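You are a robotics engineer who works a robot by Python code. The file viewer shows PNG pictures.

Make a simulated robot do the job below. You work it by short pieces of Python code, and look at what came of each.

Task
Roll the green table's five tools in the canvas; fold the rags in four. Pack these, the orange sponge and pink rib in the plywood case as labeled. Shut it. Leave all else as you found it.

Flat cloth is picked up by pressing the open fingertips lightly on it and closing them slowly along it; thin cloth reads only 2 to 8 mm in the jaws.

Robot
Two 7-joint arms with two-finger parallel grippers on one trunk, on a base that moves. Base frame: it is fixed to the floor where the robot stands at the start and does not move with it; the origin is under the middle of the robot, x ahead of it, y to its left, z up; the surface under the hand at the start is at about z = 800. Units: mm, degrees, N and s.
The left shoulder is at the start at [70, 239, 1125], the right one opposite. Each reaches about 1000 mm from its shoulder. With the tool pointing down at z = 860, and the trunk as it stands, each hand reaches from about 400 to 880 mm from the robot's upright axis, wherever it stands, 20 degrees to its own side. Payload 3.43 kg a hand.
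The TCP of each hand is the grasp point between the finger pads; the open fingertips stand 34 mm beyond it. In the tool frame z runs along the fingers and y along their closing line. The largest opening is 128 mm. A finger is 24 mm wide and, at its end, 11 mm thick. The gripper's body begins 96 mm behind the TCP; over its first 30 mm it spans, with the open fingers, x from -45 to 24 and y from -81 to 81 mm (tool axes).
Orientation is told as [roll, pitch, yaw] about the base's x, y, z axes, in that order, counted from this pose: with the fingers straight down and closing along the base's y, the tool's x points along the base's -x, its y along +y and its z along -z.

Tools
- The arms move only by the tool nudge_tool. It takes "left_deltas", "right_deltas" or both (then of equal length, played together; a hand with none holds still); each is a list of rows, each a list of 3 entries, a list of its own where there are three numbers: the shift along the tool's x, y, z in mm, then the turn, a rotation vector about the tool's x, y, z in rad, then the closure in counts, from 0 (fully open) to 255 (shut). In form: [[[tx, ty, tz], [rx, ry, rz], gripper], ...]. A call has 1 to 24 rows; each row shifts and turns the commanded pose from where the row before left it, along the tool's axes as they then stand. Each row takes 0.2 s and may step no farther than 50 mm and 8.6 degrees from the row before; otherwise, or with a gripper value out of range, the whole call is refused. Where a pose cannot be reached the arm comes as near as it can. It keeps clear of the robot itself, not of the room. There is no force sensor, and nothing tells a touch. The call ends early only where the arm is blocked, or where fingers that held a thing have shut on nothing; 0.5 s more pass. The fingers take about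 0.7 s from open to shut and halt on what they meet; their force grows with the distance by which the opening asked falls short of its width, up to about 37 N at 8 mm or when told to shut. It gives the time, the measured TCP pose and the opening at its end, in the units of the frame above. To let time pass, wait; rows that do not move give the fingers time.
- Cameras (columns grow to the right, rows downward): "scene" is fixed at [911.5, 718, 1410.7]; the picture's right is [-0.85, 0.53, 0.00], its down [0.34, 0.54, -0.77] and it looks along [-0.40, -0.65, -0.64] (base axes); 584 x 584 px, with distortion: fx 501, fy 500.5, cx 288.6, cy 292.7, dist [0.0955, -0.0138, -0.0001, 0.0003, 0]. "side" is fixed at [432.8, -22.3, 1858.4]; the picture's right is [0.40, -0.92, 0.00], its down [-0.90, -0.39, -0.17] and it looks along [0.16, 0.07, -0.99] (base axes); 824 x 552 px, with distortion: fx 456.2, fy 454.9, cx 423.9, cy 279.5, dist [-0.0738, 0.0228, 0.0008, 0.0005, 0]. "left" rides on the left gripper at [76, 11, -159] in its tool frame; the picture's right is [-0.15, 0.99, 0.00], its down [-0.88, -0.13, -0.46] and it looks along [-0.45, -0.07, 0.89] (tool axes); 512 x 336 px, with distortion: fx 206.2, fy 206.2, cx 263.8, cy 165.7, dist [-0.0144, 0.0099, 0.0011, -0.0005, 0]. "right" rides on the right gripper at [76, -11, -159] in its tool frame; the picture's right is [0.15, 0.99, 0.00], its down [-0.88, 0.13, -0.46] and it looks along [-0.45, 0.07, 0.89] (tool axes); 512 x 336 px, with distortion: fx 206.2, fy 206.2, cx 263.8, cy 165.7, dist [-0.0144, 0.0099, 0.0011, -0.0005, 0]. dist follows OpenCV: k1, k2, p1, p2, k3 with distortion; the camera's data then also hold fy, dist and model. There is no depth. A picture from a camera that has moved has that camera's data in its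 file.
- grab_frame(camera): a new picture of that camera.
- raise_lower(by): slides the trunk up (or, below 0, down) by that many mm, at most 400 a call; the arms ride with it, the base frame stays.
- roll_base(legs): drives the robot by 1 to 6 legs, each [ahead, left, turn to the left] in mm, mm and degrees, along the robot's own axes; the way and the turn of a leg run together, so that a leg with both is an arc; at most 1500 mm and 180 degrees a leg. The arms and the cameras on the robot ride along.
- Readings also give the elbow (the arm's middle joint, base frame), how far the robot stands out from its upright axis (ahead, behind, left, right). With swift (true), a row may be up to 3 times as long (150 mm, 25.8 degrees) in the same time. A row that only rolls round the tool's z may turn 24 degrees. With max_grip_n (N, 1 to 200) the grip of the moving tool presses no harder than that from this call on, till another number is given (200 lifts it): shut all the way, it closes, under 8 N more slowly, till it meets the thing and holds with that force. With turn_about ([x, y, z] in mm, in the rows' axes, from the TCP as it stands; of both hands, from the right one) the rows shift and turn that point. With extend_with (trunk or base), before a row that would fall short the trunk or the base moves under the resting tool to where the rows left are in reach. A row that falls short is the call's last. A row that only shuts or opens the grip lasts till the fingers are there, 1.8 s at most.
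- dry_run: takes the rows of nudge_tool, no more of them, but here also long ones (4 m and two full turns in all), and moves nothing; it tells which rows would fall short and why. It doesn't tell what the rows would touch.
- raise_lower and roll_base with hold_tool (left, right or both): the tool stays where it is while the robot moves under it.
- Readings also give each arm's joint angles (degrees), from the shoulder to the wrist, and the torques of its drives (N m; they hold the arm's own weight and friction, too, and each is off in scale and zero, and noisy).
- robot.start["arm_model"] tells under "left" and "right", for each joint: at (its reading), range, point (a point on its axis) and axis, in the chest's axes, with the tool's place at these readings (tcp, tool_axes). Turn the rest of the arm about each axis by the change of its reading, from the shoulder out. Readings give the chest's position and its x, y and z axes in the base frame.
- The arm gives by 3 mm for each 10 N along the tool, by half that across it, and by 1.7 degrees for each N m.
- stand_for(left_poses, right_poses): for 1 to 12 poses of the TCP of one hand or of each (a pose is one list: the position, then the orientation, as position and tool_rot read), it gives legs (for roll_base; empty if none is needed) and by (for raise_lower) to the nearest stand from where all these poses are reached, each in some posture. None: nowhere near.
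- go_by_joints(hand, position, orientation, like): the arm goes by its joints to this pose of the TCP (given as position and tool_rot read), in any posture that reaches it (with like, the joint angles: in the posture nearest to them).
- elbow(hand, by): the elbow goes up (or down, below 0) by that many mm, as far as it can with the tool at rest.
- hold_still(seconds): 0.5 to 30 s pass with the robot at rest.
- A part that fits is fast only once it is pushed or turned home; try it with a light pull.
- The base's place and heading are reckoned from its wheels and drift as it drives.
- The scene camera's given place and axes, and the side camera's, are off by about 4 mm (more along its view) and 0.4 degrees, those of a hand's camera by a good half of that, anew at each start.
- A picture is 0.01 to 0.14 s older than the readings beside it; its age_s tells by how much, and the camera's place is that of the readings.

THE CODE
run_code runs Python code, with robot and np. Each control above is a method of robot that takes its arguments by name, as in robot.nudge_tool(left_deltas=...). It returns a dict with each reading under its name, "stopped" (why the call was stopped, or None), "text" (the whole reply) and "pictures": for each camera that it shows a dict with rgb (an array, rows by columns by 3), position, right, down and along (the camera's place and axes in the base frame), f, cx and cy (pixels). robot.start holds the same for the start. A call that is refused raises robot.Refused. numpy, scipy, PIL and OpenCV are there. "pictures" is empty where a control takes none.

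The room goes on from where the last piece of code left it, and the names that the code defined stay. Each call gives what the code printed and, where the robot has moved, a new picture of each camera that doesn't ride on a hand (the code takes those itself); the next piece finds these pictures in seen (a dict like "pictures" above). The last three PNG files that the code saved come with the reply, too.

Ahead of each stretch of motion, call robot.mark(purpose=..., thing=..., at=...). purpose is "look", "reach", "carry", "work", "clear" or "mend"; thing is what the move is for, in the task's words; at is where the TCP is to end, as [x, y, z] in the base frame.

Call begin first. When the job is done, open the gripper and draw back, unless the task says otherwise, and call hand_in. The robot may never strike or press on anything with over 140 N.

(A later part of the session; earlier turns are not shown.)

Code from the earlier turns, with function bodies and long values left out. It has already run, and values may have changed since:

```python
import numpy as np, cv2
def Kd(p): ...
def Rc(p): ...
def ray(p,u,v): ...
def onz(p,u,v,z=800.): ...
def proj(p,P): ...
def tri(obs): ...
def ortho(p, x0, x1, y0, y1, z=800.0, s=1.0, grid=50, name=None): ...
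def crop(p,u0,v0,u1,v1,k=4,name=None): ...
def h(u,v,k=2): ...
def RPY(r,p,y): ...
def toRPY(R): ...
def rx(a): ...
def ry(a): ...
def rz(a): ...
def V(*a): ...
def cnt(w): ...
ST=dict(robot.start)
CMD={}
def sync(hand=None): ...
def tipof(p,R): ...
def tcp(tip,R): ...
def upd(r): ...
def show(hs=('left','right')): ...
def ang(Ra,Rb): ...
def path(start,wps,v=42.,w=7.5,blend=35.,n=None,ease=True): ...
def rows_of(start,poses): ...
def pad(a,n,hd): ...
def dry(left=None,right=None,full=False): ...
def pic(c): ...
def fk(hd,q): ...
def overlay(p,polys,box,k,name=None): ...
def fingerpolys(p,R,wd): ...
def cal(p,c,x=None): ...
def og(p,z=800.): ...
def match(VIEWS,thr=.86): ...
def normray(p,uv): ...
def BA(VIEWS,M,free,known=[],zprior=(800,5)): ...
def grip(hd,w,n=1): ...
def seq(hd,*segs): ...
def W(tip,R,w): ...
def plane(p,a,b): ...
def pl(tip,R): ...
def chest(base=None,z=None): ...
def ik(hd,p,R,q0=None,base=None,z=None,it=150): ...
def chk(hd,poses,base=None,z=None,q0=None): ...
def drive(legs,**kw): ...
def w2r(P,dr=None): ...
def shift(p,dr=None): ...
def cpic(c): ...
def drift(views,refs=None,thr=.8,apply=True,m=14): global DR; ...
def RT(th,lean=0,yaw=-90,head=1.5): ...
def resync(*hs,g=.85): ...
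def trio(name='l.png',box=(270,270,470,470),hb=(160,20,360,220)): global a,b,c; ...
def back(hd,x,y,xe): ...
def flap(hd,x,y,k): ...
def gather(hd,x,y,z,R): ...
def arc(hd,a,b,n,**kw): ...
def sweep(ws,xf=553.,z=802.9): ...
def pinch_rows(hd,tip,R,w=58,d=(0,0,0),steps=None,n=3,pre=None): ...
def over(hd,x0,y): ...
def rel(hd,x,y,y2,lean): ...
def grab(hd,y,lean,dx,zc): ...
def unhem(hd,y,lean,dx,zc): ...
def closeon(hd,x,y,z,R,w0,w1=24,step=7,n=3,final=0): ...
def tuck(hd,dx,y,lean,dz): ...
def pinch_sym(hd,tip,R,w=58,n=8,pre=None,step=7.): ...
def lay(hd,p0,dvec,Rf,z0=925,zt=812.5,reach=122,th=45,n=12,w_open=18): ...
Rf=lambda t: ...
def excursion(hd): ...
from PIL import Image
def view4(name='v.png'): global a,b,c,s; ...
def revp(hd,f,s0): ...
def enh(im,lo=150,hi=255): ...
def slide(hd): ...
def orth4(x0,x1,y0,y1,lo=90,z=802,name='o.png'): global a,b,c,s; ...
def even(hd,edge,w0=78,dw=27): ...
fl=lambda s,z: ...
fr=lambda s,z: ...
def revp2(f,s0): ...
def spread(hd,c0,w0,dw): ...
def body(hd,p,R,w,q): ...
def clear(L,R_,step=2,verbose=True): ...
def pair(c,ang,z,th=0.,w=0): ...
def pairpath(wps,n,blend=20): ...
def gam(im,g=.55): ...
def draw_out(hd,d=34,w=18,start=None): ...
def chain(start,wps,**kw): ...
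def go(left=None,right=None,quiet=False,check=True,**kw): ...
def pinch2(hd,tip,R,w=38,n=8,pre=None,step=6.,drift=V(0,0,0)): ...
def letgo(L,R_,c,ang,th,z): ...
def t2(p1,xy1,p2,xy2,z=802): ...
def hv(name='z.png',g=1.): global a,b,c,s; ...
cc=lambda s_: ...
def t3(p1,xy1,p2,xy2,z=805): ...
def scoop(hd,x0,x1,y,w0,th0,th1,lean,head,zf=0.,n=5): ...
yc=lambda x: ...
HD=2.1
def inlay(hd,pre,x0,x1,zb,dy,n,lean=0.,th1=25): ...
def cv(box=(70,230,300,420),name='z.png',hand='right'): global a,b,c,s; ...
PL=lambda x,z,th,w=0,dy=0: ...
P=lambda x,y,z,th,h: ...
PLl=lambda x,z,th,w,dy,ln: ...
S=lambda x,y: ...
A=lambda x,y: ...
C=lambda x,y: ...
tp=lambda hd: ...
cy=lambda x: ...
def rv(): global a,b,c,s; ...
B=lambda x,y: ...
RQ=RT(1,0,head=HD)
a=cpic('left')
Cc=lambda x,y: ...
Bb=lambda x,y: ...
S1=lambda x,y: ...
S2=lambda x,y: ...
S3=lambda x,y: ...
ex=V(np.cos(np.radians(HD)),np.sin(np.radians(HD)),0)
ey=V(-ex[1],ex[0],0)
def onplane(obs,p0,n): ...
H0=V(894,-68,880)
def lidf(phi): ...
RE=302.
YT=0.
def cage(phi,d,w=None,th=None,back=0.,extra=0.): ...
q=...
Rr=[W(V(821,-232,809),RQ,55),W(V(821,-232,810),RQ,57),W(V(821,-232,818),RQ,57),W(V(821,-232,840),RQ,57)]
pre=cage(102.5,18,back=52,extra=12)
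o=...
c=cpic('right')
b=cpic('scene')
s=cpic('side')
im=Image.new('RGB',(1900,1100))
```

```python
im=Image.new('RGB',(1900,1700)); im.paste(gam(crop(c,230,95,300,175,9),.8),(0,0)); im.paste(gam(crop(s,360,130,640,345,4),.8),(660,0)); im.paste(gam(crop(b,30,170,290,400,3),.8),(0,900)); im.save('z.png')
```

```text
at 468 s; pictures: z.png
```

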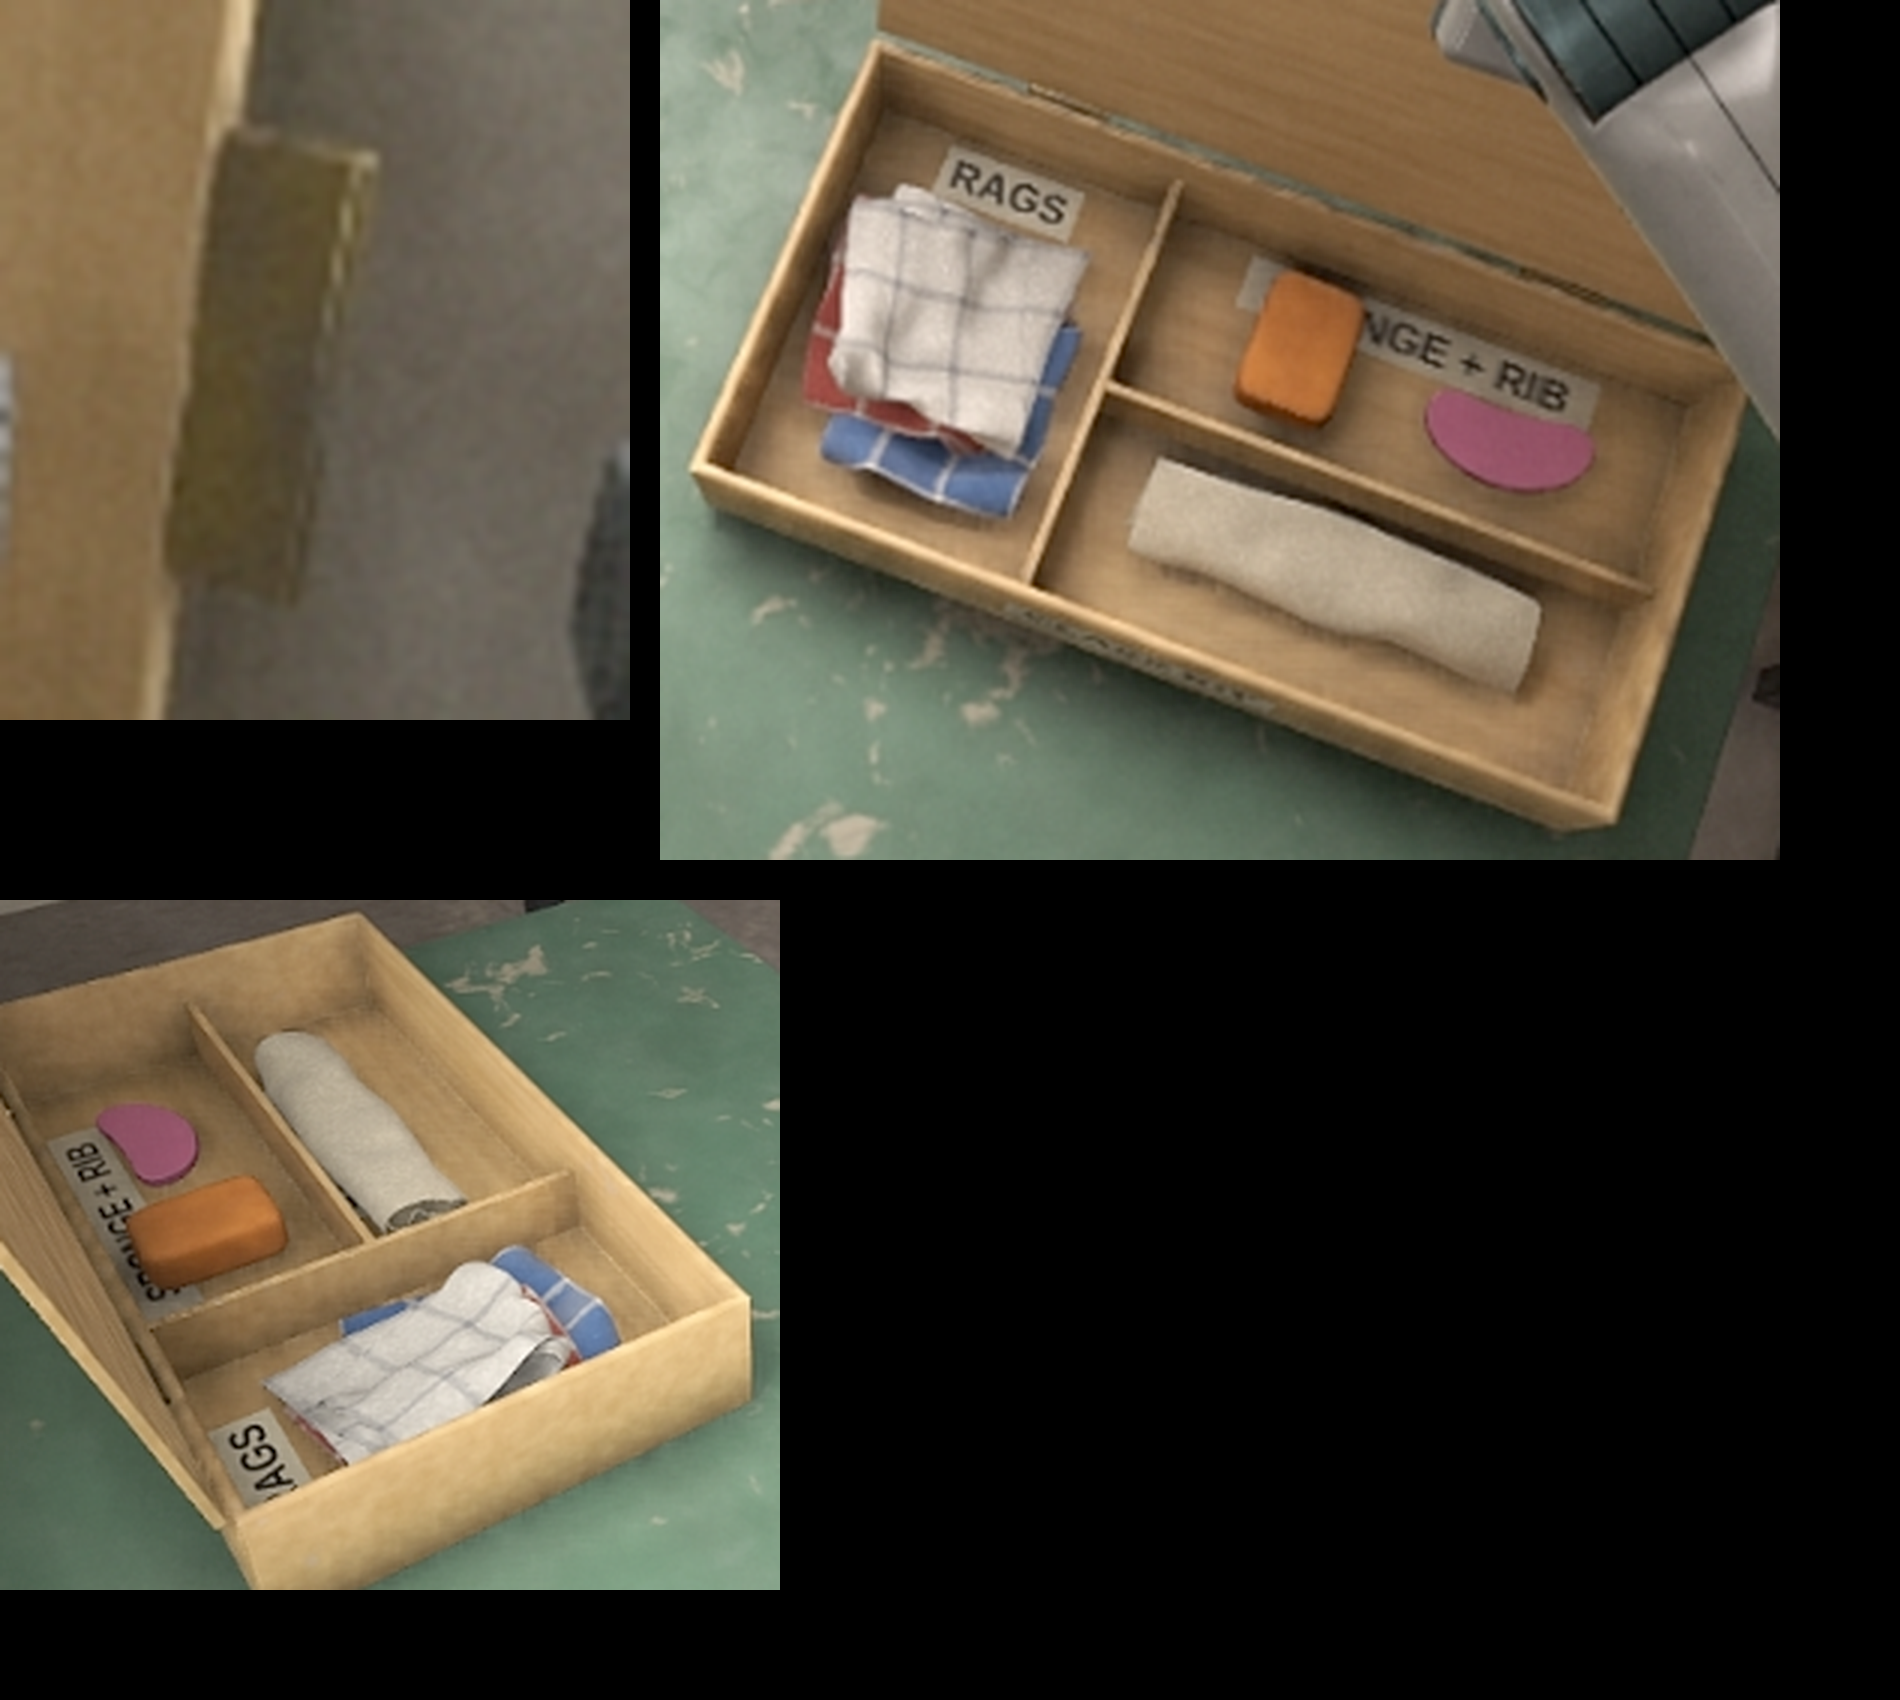

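```python
Cc=lambda x,y:(c,230+x/9,95+y/9)
for nm,o in [('top +y inner',[Cc(358,160),S2(176,1168)]),('top -y inner',[Cc(287,598),S2(430,1262)]),('root +y',[Cc(218,148),S2(158,1243)]),('root -y',[Cc(165,570),S2(405,1327)])]:
    X,e=tri(o); D=X-H0; print(nm,X,e,'r',round(np.hypot(D@ex,D[2]),1),'phi',round(90+np.degrees(np.arctan2(D@ex,D[2])),1),'y',round(D@ey,1))
for phi0 in (102,103,104):
    er,en=lidf(phi0); print(phi0,[( round((onplane(o,H0+en*1.5,en)-H0)@er,1), round((onplane(o,H0+en*1.5,en)-H0)@ey,1)) for o in (Cc(358,160),Cc(287,598),Cc(218,148),Cc(165,570))])
```

```text
top +y inner [ 951.6  -37.4 1182.6] [0.8, 0.8] r 308.2 phi 101.0 y 28.5
top -y inner [ 953.5  -93.3 1181.9] [0.4, 0.4] r 307.5 phi 101.0 y -27.5
root +y [ 948.3  -40.3 1162.5] [0.6, 0.6] r 287.9 phi 101.1 y 25.7
root -y [ 950.   -95.7 1163.4] [0.9, 0.9] r 288.7 phi 101.0 y -29.7
102 [(np.float64(303.7), np.float64(26.7)), (np.float64(303.0), np.float64(-30.9)), (np.float64(283.1), np.float64(24.1)), (np.float64(283.0), np.float64(-33.3))]
103 [(np.float64(300.6), np.float64(25.9)), (np.float64(300.0), np.float64(-33.2)), (np.float64(279.7), np.float64(23.4)), (np.float64(279.7), np.float64(-35.5))]
104 [(np.float64(297.8), np.float64(25.1)), (np.float64(297.1), np.float64(-35.4)), (np.float64(276.6), np.float64(22.6)), (np.float64(276.5), np.float64(-37.7))]
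at 468 s; pictures: none, as the robot has not moved
```

```python
RE=302.5
dd=lambda phi:np.interp(phi,[0,25,102],[14,18,18])
Rr=[cage(102,18,back=bk,extra=ex_) for bk,ex_ in ((42,12),(26,12),(11,10),(2,8))]
go(right=Rr,quiet=True)
robot.mark(purpose='work',thing='case lid',at=cage(0,14)[0].round().tolist())
Rr=[cage(101,18,extra=3)]+[cage(p,18) for p in (99.5,97,94,90.5,87,83.5,81)]
go(right=Rr)
def lv():
    global a,b,c,s
    c=cpic('right'); b=cpic('scene'); s=cpic('side')
    im=Image.new('RGB',(1900,900)); im.paste(gam(crop(c,130,30,400,230,4),.8),(0,0)); im.paste(gam(crop(b,0,20,300,420,2),.8),(1100,0)); im.save('z.png')
lv(); print(ST['right_joint torques'])
```

```text
t 471.3 stopped None base [98.0, -150.7, -0.4] chest z 1125.9
  right tcp [ 836.6  -73.4 1191. ] rot [47.1, 2.1, -85.4] tip [ 861.4  -70.6 1167.9] open 32.6 err [-0.7 -1.4  0.4] q [124.0, 5.8, -104.0, 82.7, -100.5, 68.1, -12.1] elb [523.0, -405.0, 1360.0]
[36.59, 0.88, 7.69, -5.41, -0.24, -0.27, 0.13]
at 471 s; pictures: scene, side, z.png
```

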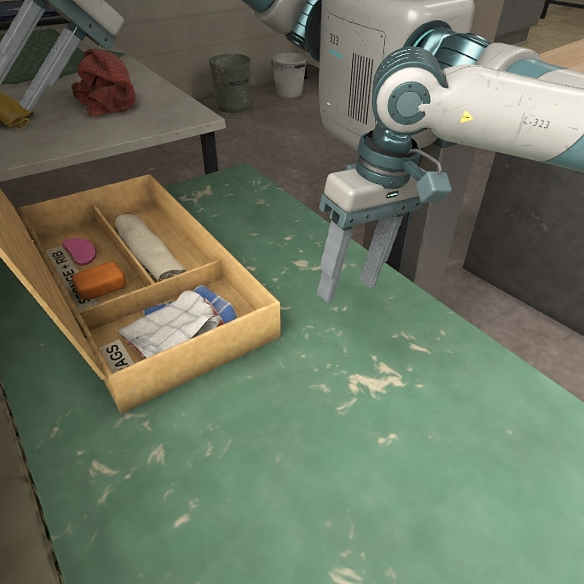

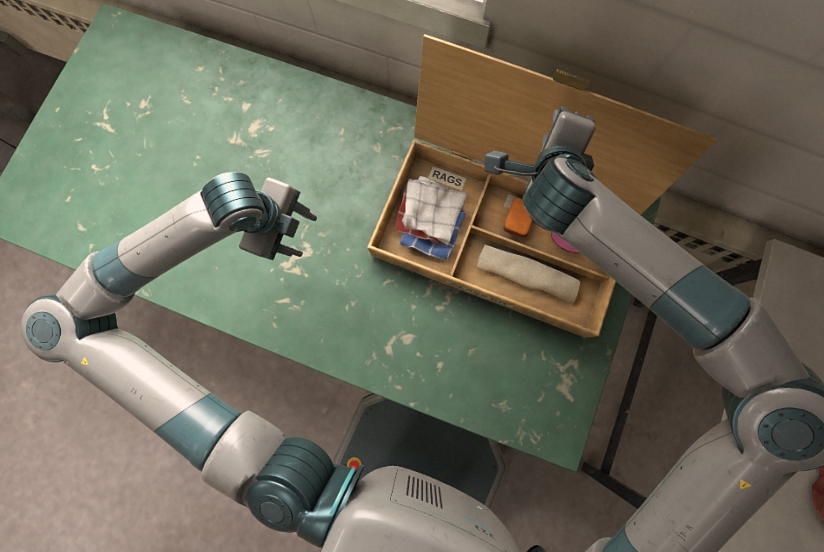

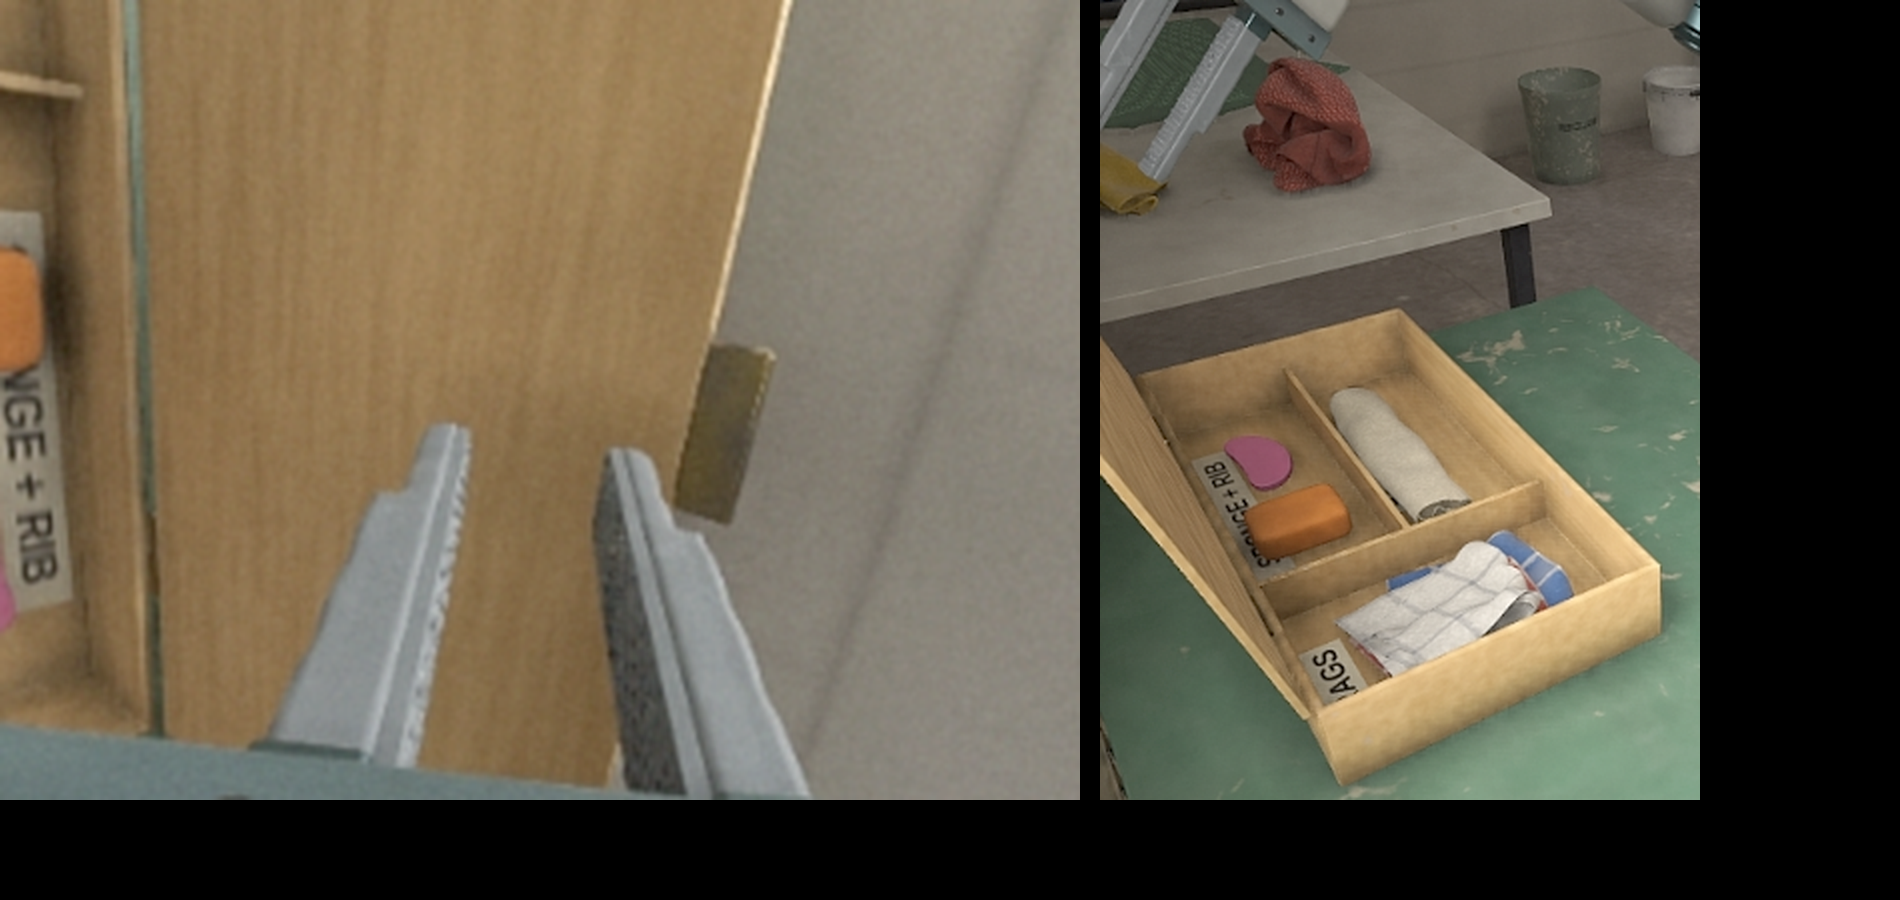

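```python
def tips_rn(pose,phi):
    p,R,w=pose; tip=p+34*R[:,2]; er,en=lidf(phi); u=R[:,1] if R[:,1]@V(1,0,1)>0 else -R[:,1]
    out=[]
    for sg in (1,-1):
        D=tip+sg*u*w/2-H0; out.append((round(float(np.hypot(D@ex,D[2])),1),round(float(D@en),1)))
    return out
for p in (102,99.5,97,94): print('old',p,tips_rn(cage(p,18),p))
def cage2(phi,h,back=0.,extra=0.,slack=6.,w=None):
    th=np.interp(phi,[0,102.5],[58,41]); ln=np.interp(phi,[40,102.5],[0,5])
    R=RT(th,ln,head=HD); t=R[:,2]; u=ex*np.cos(np.radians(th))+V(0,0,1)*np.sin(np.radians(th))
    er,en=lidf(phi); al=np.radians(th+phi-90)
    w=max((6.5+slack+h*abs(np.tan(al)))/np.cos(al),25) if w is None else w
    if al>=0: low=H0+er*(RE-h-w*np.sin(al))+en*(1.5-12*np.sin(np.radians(ln))*np.sin(al))
    else: low=H0+er*(RE-h)+en*(1.5-h*np.tan(-al))
    return W(low+u*w/2-t*back,R,w+extra)
hh=lambda phi:np.interp(phi,[0,12,30,102],[12.5,16,20,21])
q=None
for phi in (102,97,90,80,70,60,45,30,15,5,0):
    P_=cage2(phi,hh(phi)); q,e,pts=ik('right',P_[0],P_[1],q); print(phi,tips_rn(P_,phi),'w',round(P_[2]),'err',round(e,1),q.round())
for bk in (56,40,20,0): print(bk,tips_rn(cage2(102,21,back=bk,extra=12),102.3))
```

```text
old 102 [(312.6, 29.1), (269.0, 0.6)]
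old 99.5 [(310.6, 28.7), (270.8, 0.7)]
old 97 [(308.8, 28.4), (272.5, 0.8)]
old 94 [(306.8, 27.9), (274.2, 0.8)]
102 [(284.5, 41.1), (227.7, 0.7)] w 67 err 0.1 [ 113.   -3. -102.   50.  -93.   64.  -38.]
97 [(284.0, 37.3), (239.7, 0.8)] w 56 err 0.0 [ 115.   -1. -103.   57.  -94.   65.  -32.]
90 [(283.6, 32.9), (251.8, 0.9)] w 44 err 0.0 [ 119.    2. -104.   68.  -96.   66.  -24.]
80 [(283.2, 28.0), (263.2, 1.1)] w 33 err 0.0 [ 123.    5. -105.   81.  -99.   68.  -14.]
70 [(283.0, 24.0), (270.7, 1.3)] w 25 err 0.0 [ 126.    7. -105.   92. -102.   70.   -3.]
60 [(283.2, 25.2), (274.3, 1.4)] w 25 err 0.0 [ 128.    7. -106.  102. -105.   72.    7.]
45 [(283.5, 26.4), (279.9, 1.5)] w 25 err 0.0 [ 129.    5. -107.  115. -110.   77.   22.]
30 [(280.5, 23.9), (282.5, -0.9)] w 25 err 0.0 [ 126.    0. -110.  125. -116.   82.   38.]
15 [(278.2, 19.2), (285.9, -4.4)] w 25 err 0.0 [ 120.   -7. -115.  131. -125.   90.   52.]
5 [(277.3, 16.2), (288.6, -5.9)] w 25 err 0.0 [ 114.  -11. -120.  132. -131.   95.   58.]
0 [(277.2, 14.9), (290.1, -6.3)] w 25 err 0.0 [ 111.  -13. -123.  131. -134.   97.   60.]
56 [(319.8, -1.6), (260.7, -48.9)]
40 [(310.5, 11.2), (249.2, -36.1)]
20 [(299.7, 27.2), (235.6, -20.1)]
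0 [(289.8, 43.2), (222.9, -4.1)]
at 471 s; pictures: none, as the robot has not moved
```

```python
hook=cage2(102,21,back=1,extra=10)
robot.mark(purpose='mend',thing='case lid',at=hook[0].round().tolist())
Rr=seq('right',('p',[cage2(102,21,back=62,extra=12),cage2(102,21,back=40,extra=12),hook],dict(n=8,blend=11)))
print([tips_rn(p,102.3) for p in Rr])
assert all(not(-16<tips_rn(p,102.3)[0][1]<10 and tips_rn(p,102.3)[0][0]<309) for p in Rr)
go(right=Rr)
lv(); print(ST['right_joint torques'])
```

```text
[[(301.7, -74.2), (276.8, -93.9)], [(306.7, -54.3), (272.4, -81.6)], [(314.1, -30.7), (268.3, -67.6)], [(321.0, -7.2), (263.1, -54.3)], [(311.6, 9.7), (250.6, -37.6)], [(300.0, 25.8), (236.9, -21.0)], [(292.4, 37.0), (227.9, -9.3)], [(289.4, 41.8), (224.3, -4.3)]]
t 473.3 stopped None base [98.0, -150.7, -0.4] chest z 1125.9
  right tcp [ 944.1  -70.3 1150.6] rot [41.3, 3.6, -84.6] tip [ 966.3  -66.6 1125.1] open 76.7 err [-0.4 -1.1 -0.4] q [113.4, -2.1, -102.0, 52.5, -93.7, 64.7, -36.0] elb [558.0, -346.0, 1290.0]
[41.57, 1.02, 6.58, -4.21, -0.17, -0.69, 0.15]
at 473 s; pictures: scene, side, z.png
```

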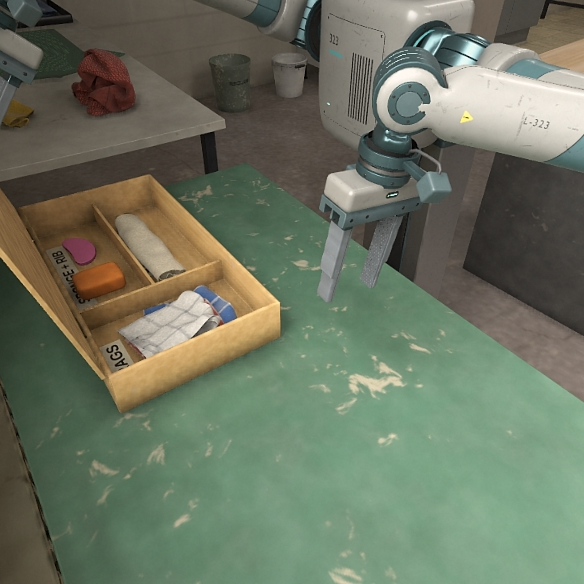

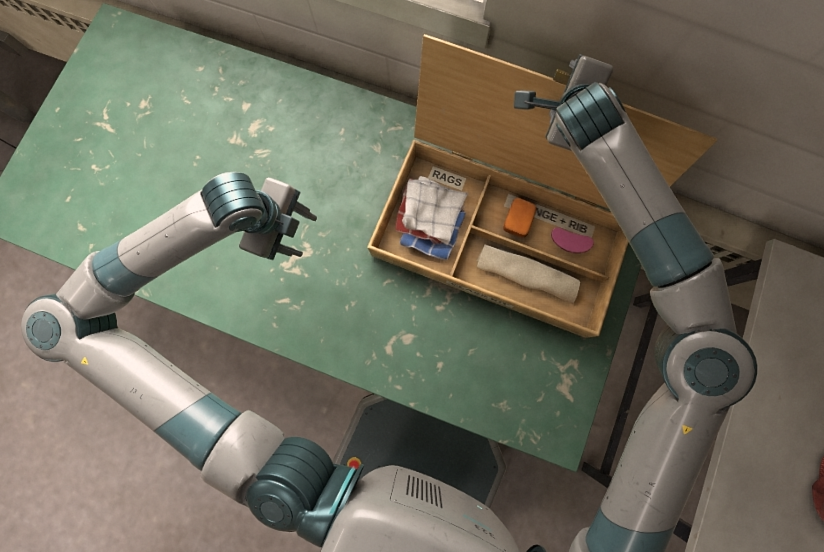

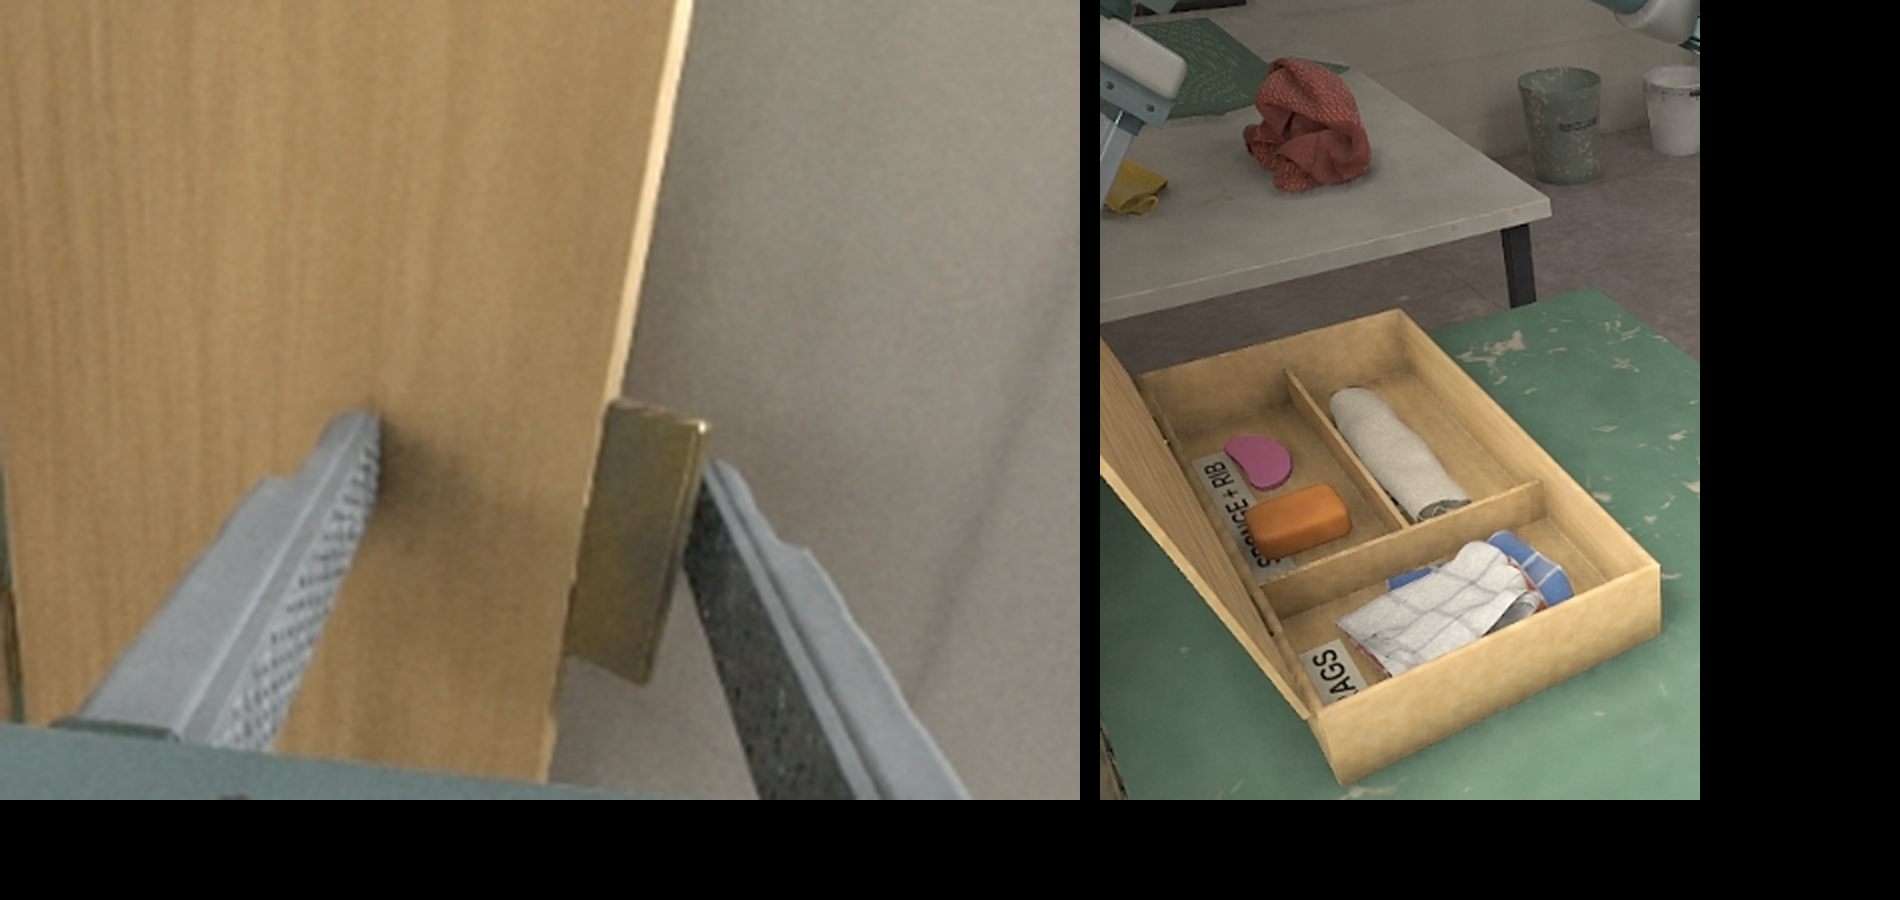

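```python
robot.mark(purpose='work',thing='case lid',at=cage2(0,12.5)[0].round().tolist())
Rr=[cage2(101.3,21,extra=4)]+[cage2(p,hh(p),extra=e) for p,e in ((99.8,2),(97.5,2),(94.5,2),(91,2),(87.5,2),(84,2),(81.5,2))]
go(right=Rr)
lv(); print(ST['right_joint torques'])
```

```text
t 475.4 stopped None base [98.0, -150.6, -0.4] chest z 1125.6
  right tcp [ 844.1  -72.3 1175. ] rot [44.5, 2.1, -85.8] tip [ 867.8  -69.7 1150.8] open 35.8 err [-0.7 -0.5 -0.2] q [122.7, 4.9, -104.4, 80.1, -98.4, 68.0, -14.2] elb [528.0, -398.0, 1351.0]
[37.54, 1.14, 7.94, -5.28, -0.23, -0.28, 0.15]
at 475 s; pictures: scene, side, z.png
```

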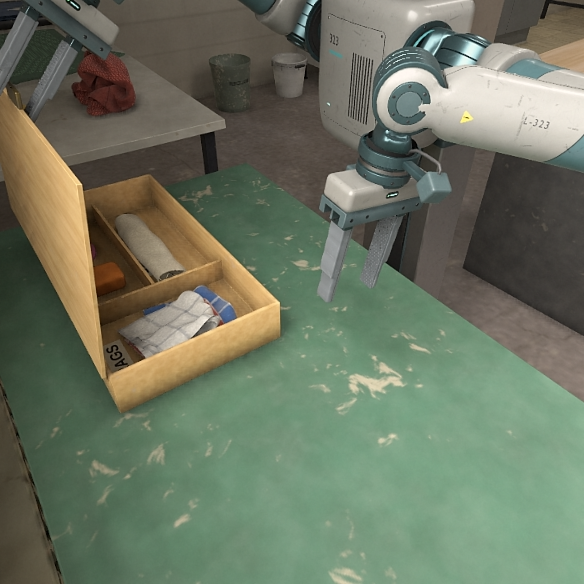

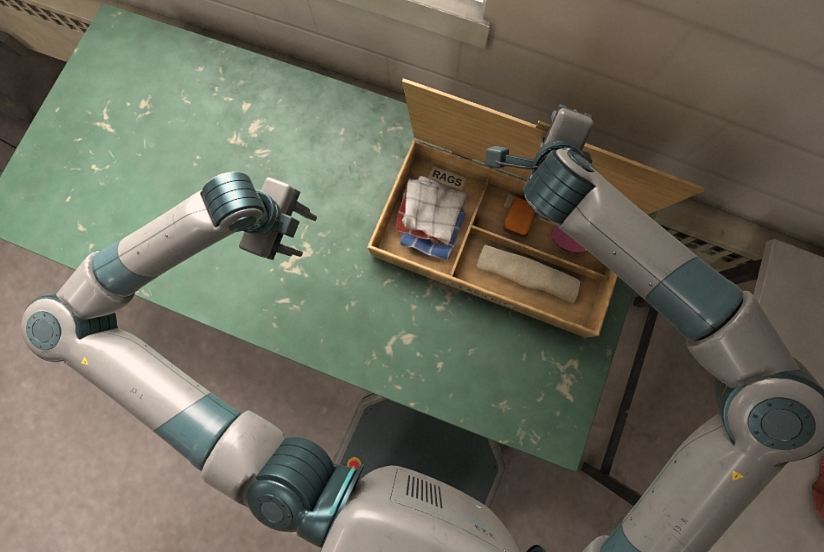

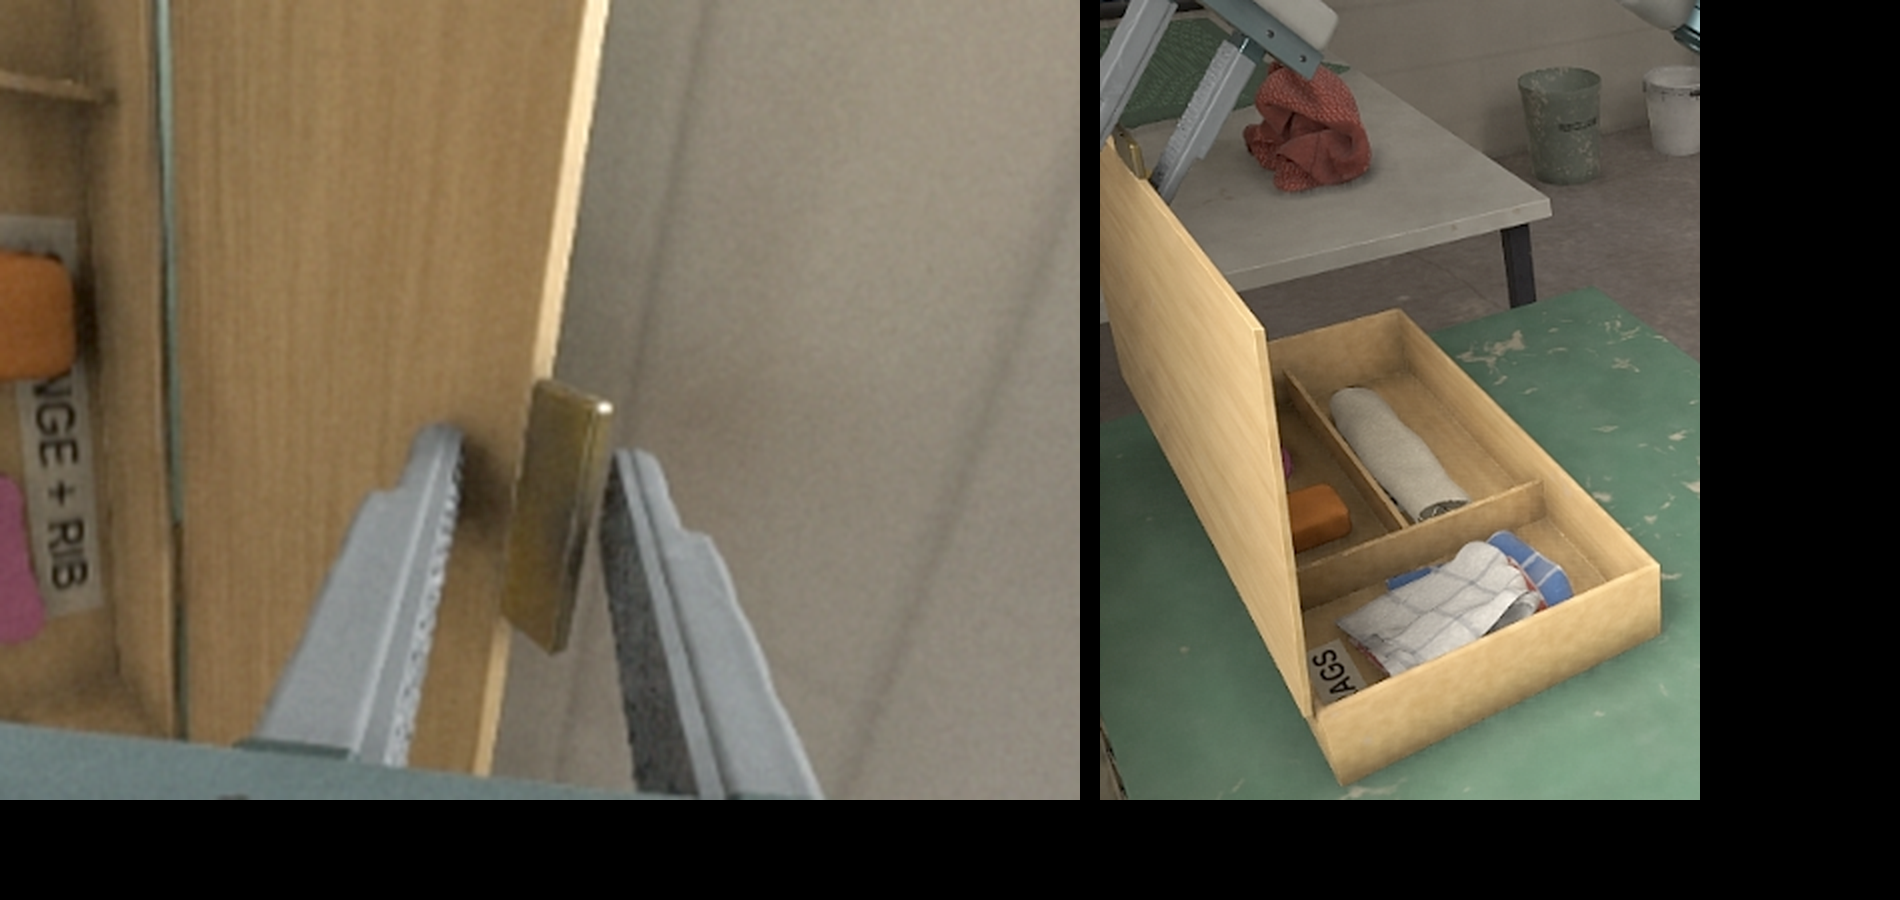

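```python
X,e=tri([(b,83,185),(s,403,79)]); D=X-H0; print(X,e,np.hypot(D@ex,D[2]),90+np.degrees(np.arctan2(D@ex,D[2])))
phis=[79.5,76,71.5,66.5,61.5,56.5,51.5,46.5,41.5,36.5,31.5,26.5,22,18,14.5,12.5]
Rr=[cage2(p,hh(p)) for p in phis]
print(min(o[1] for o in clear(pad([CMD['left']],len(Rr),'left'),Rr,3,False)))
go(right=Rr)
c=cpic('right'); b=cpic('scene'); s=cpic('side'); a=cpic('left')
im=Image.new('RGB',(1900,900)); im.paste(gam(crop(c,180,70,340,210,6),.8),(0,0)); im.paste(gam(crop(b,140,120,320,330,4),.8),(1000,0)); im.save('z.png')
print(ST['right_joint torques'])
```

```text
[ 844.6  200.8 1158.8] [3.0, 3.0] 281.58663461752354 81.9326586745933
239
t 479.1 stopped None base [98.0, -150.7, -0.4] chest z 1125.6
  right tcp [591.9 -80.  966.2] rot [55.8, -0.1, -87.7] tip [620.  -78.9 947.1] open 23.9 err [-0.5 -0.9 -0.4] q [119.1, -8.0, -116.0, 132.4, -125.9, 91.6, 53.9] elb [538.0, -305.0, 1318.0]
[28.89, 1.86, 6.72, -2.58, -0.32, 1.05, 0.15]
at 479 s; pictures: scene, side, z.png
```

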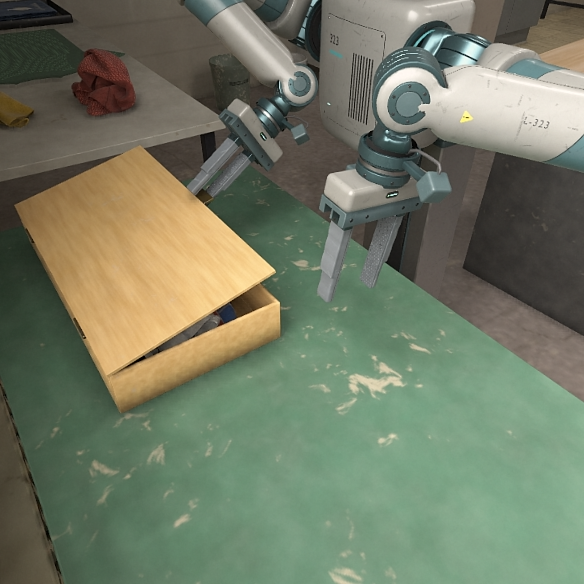

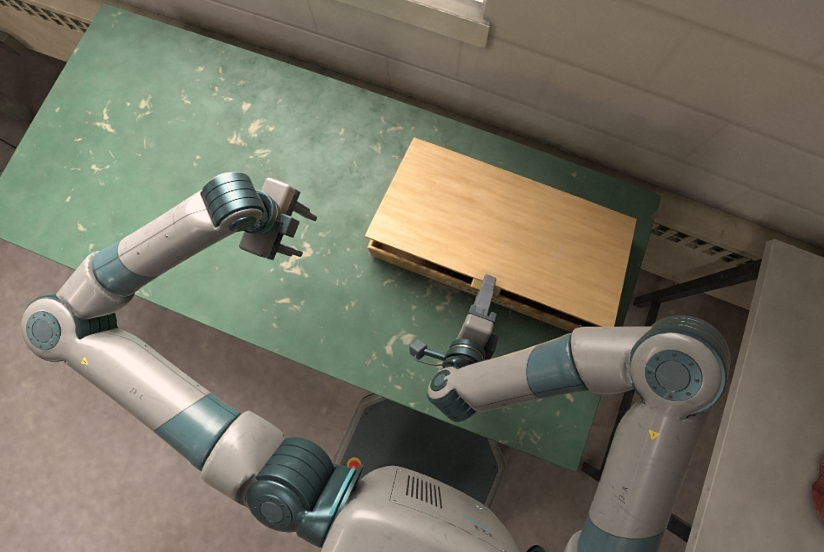

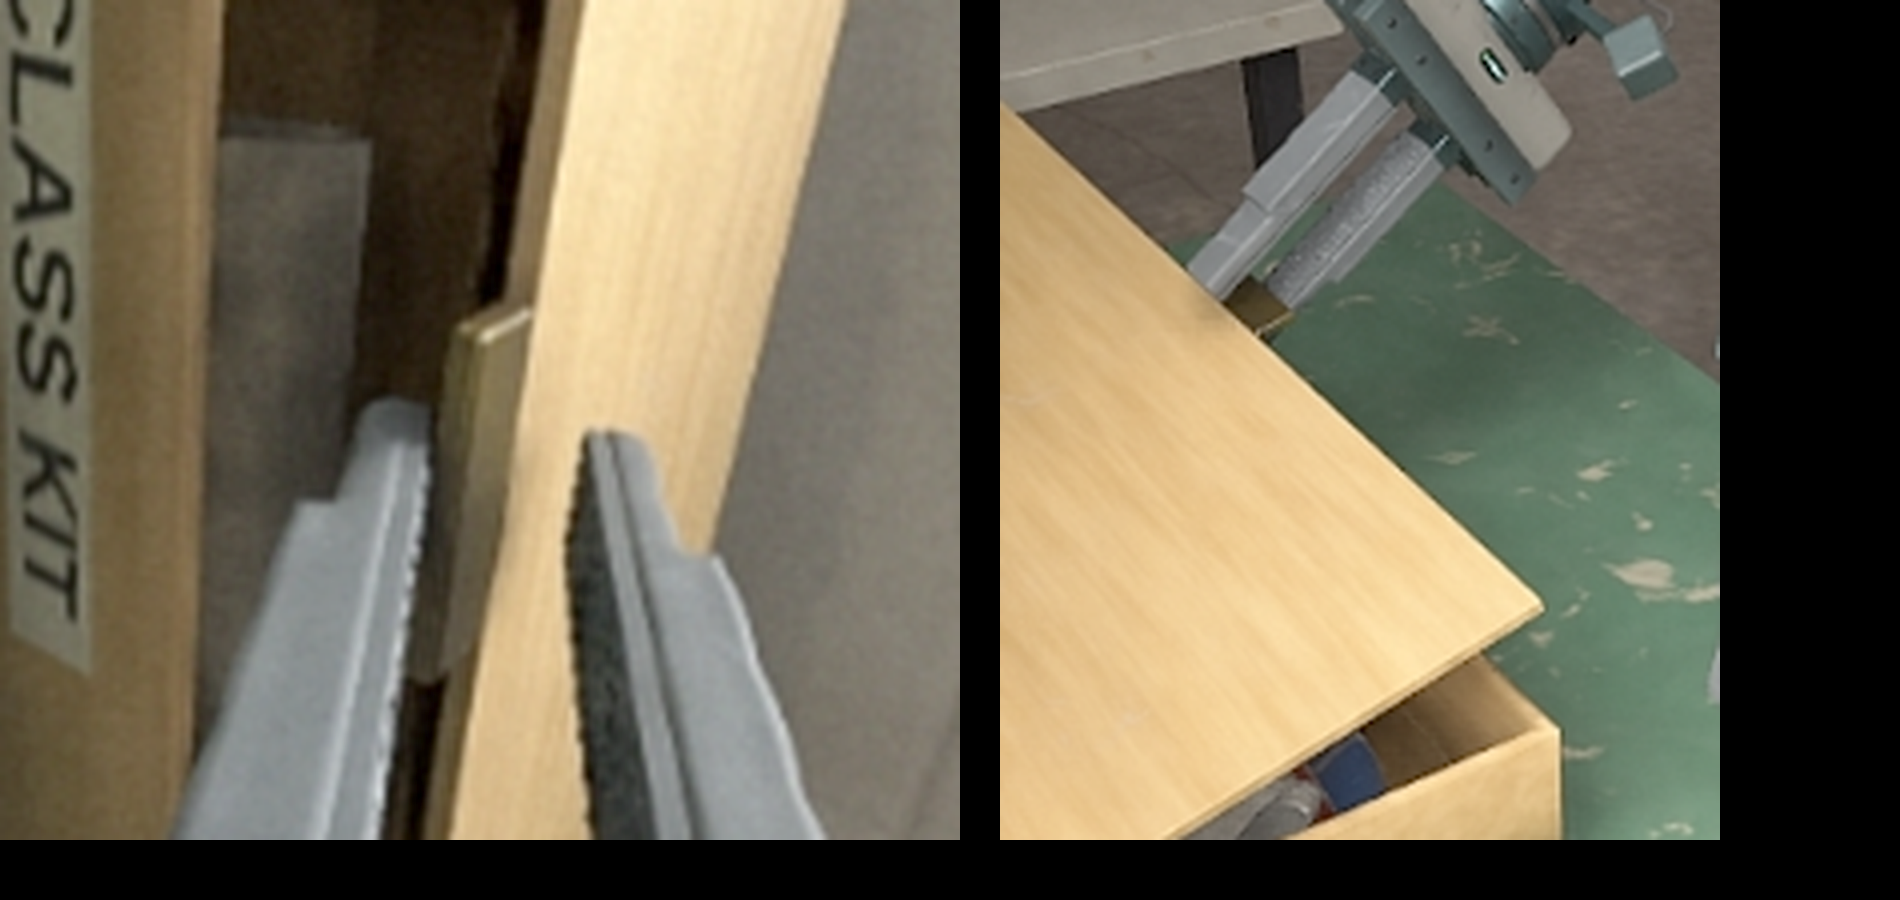

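```python
for nm,o in [('tab end +y top',[(c,180+470/6,70+345/6),(b,213,199.5)]),('tab root +y top',[(c,180+528/6,70+315/6),(b,140+257/4,120+333/4)])]:
    X,e=tri(o); D=X-H0; er,en=lidf(12.5); print(nm,X,e,round(D@er,1),round(D@en,1))
Rr=[cage2(p,hh(p)) for p in (11.3,9,6.5,4.2,2.4,1.1,0.2,-0.5)]
go(right=Rr)
c=cpic('right'); b=cpic('scene'); s=cpic('side'); a=cpic('left')
im=Image.new('RGB',(1900,1500)); im.paste(gam(crop(c,150,0,350,210,4),.8),(0,0)); im.paste(gam(crop(b,90,170,310,420,4),.8),(900,0)); im.save('z.png')
print(ST['right_joint torques'])
```

```text
tab end +y top [598.6 -52.  949.5] [2.2, 2.2] 302.7 4.1
tab root +y top [616.9 -50.2 947.7] [1.8, 1.8] 284.4 6.3
t 481.6 stopped None base [98.0, -150.6, -0.4] chest z 1126.2
  right tcp [582.2 -80.3 899.7] rot [57.8, 0.2, -87.7] tip [610.9 -79.1 881.6] open 23.6 err [ 0.1 -0.9  0.1] q [111.4, -13.7, -124.0, 131.8, -133.7, 96.7, 61.8] elb [552.0, -266.0, 1259.0]
[27.24, 1.05, 5.8, -1.58, -0.1, 0.56, 0.13]
at 482 s; pictures: scene, side, z.png
```

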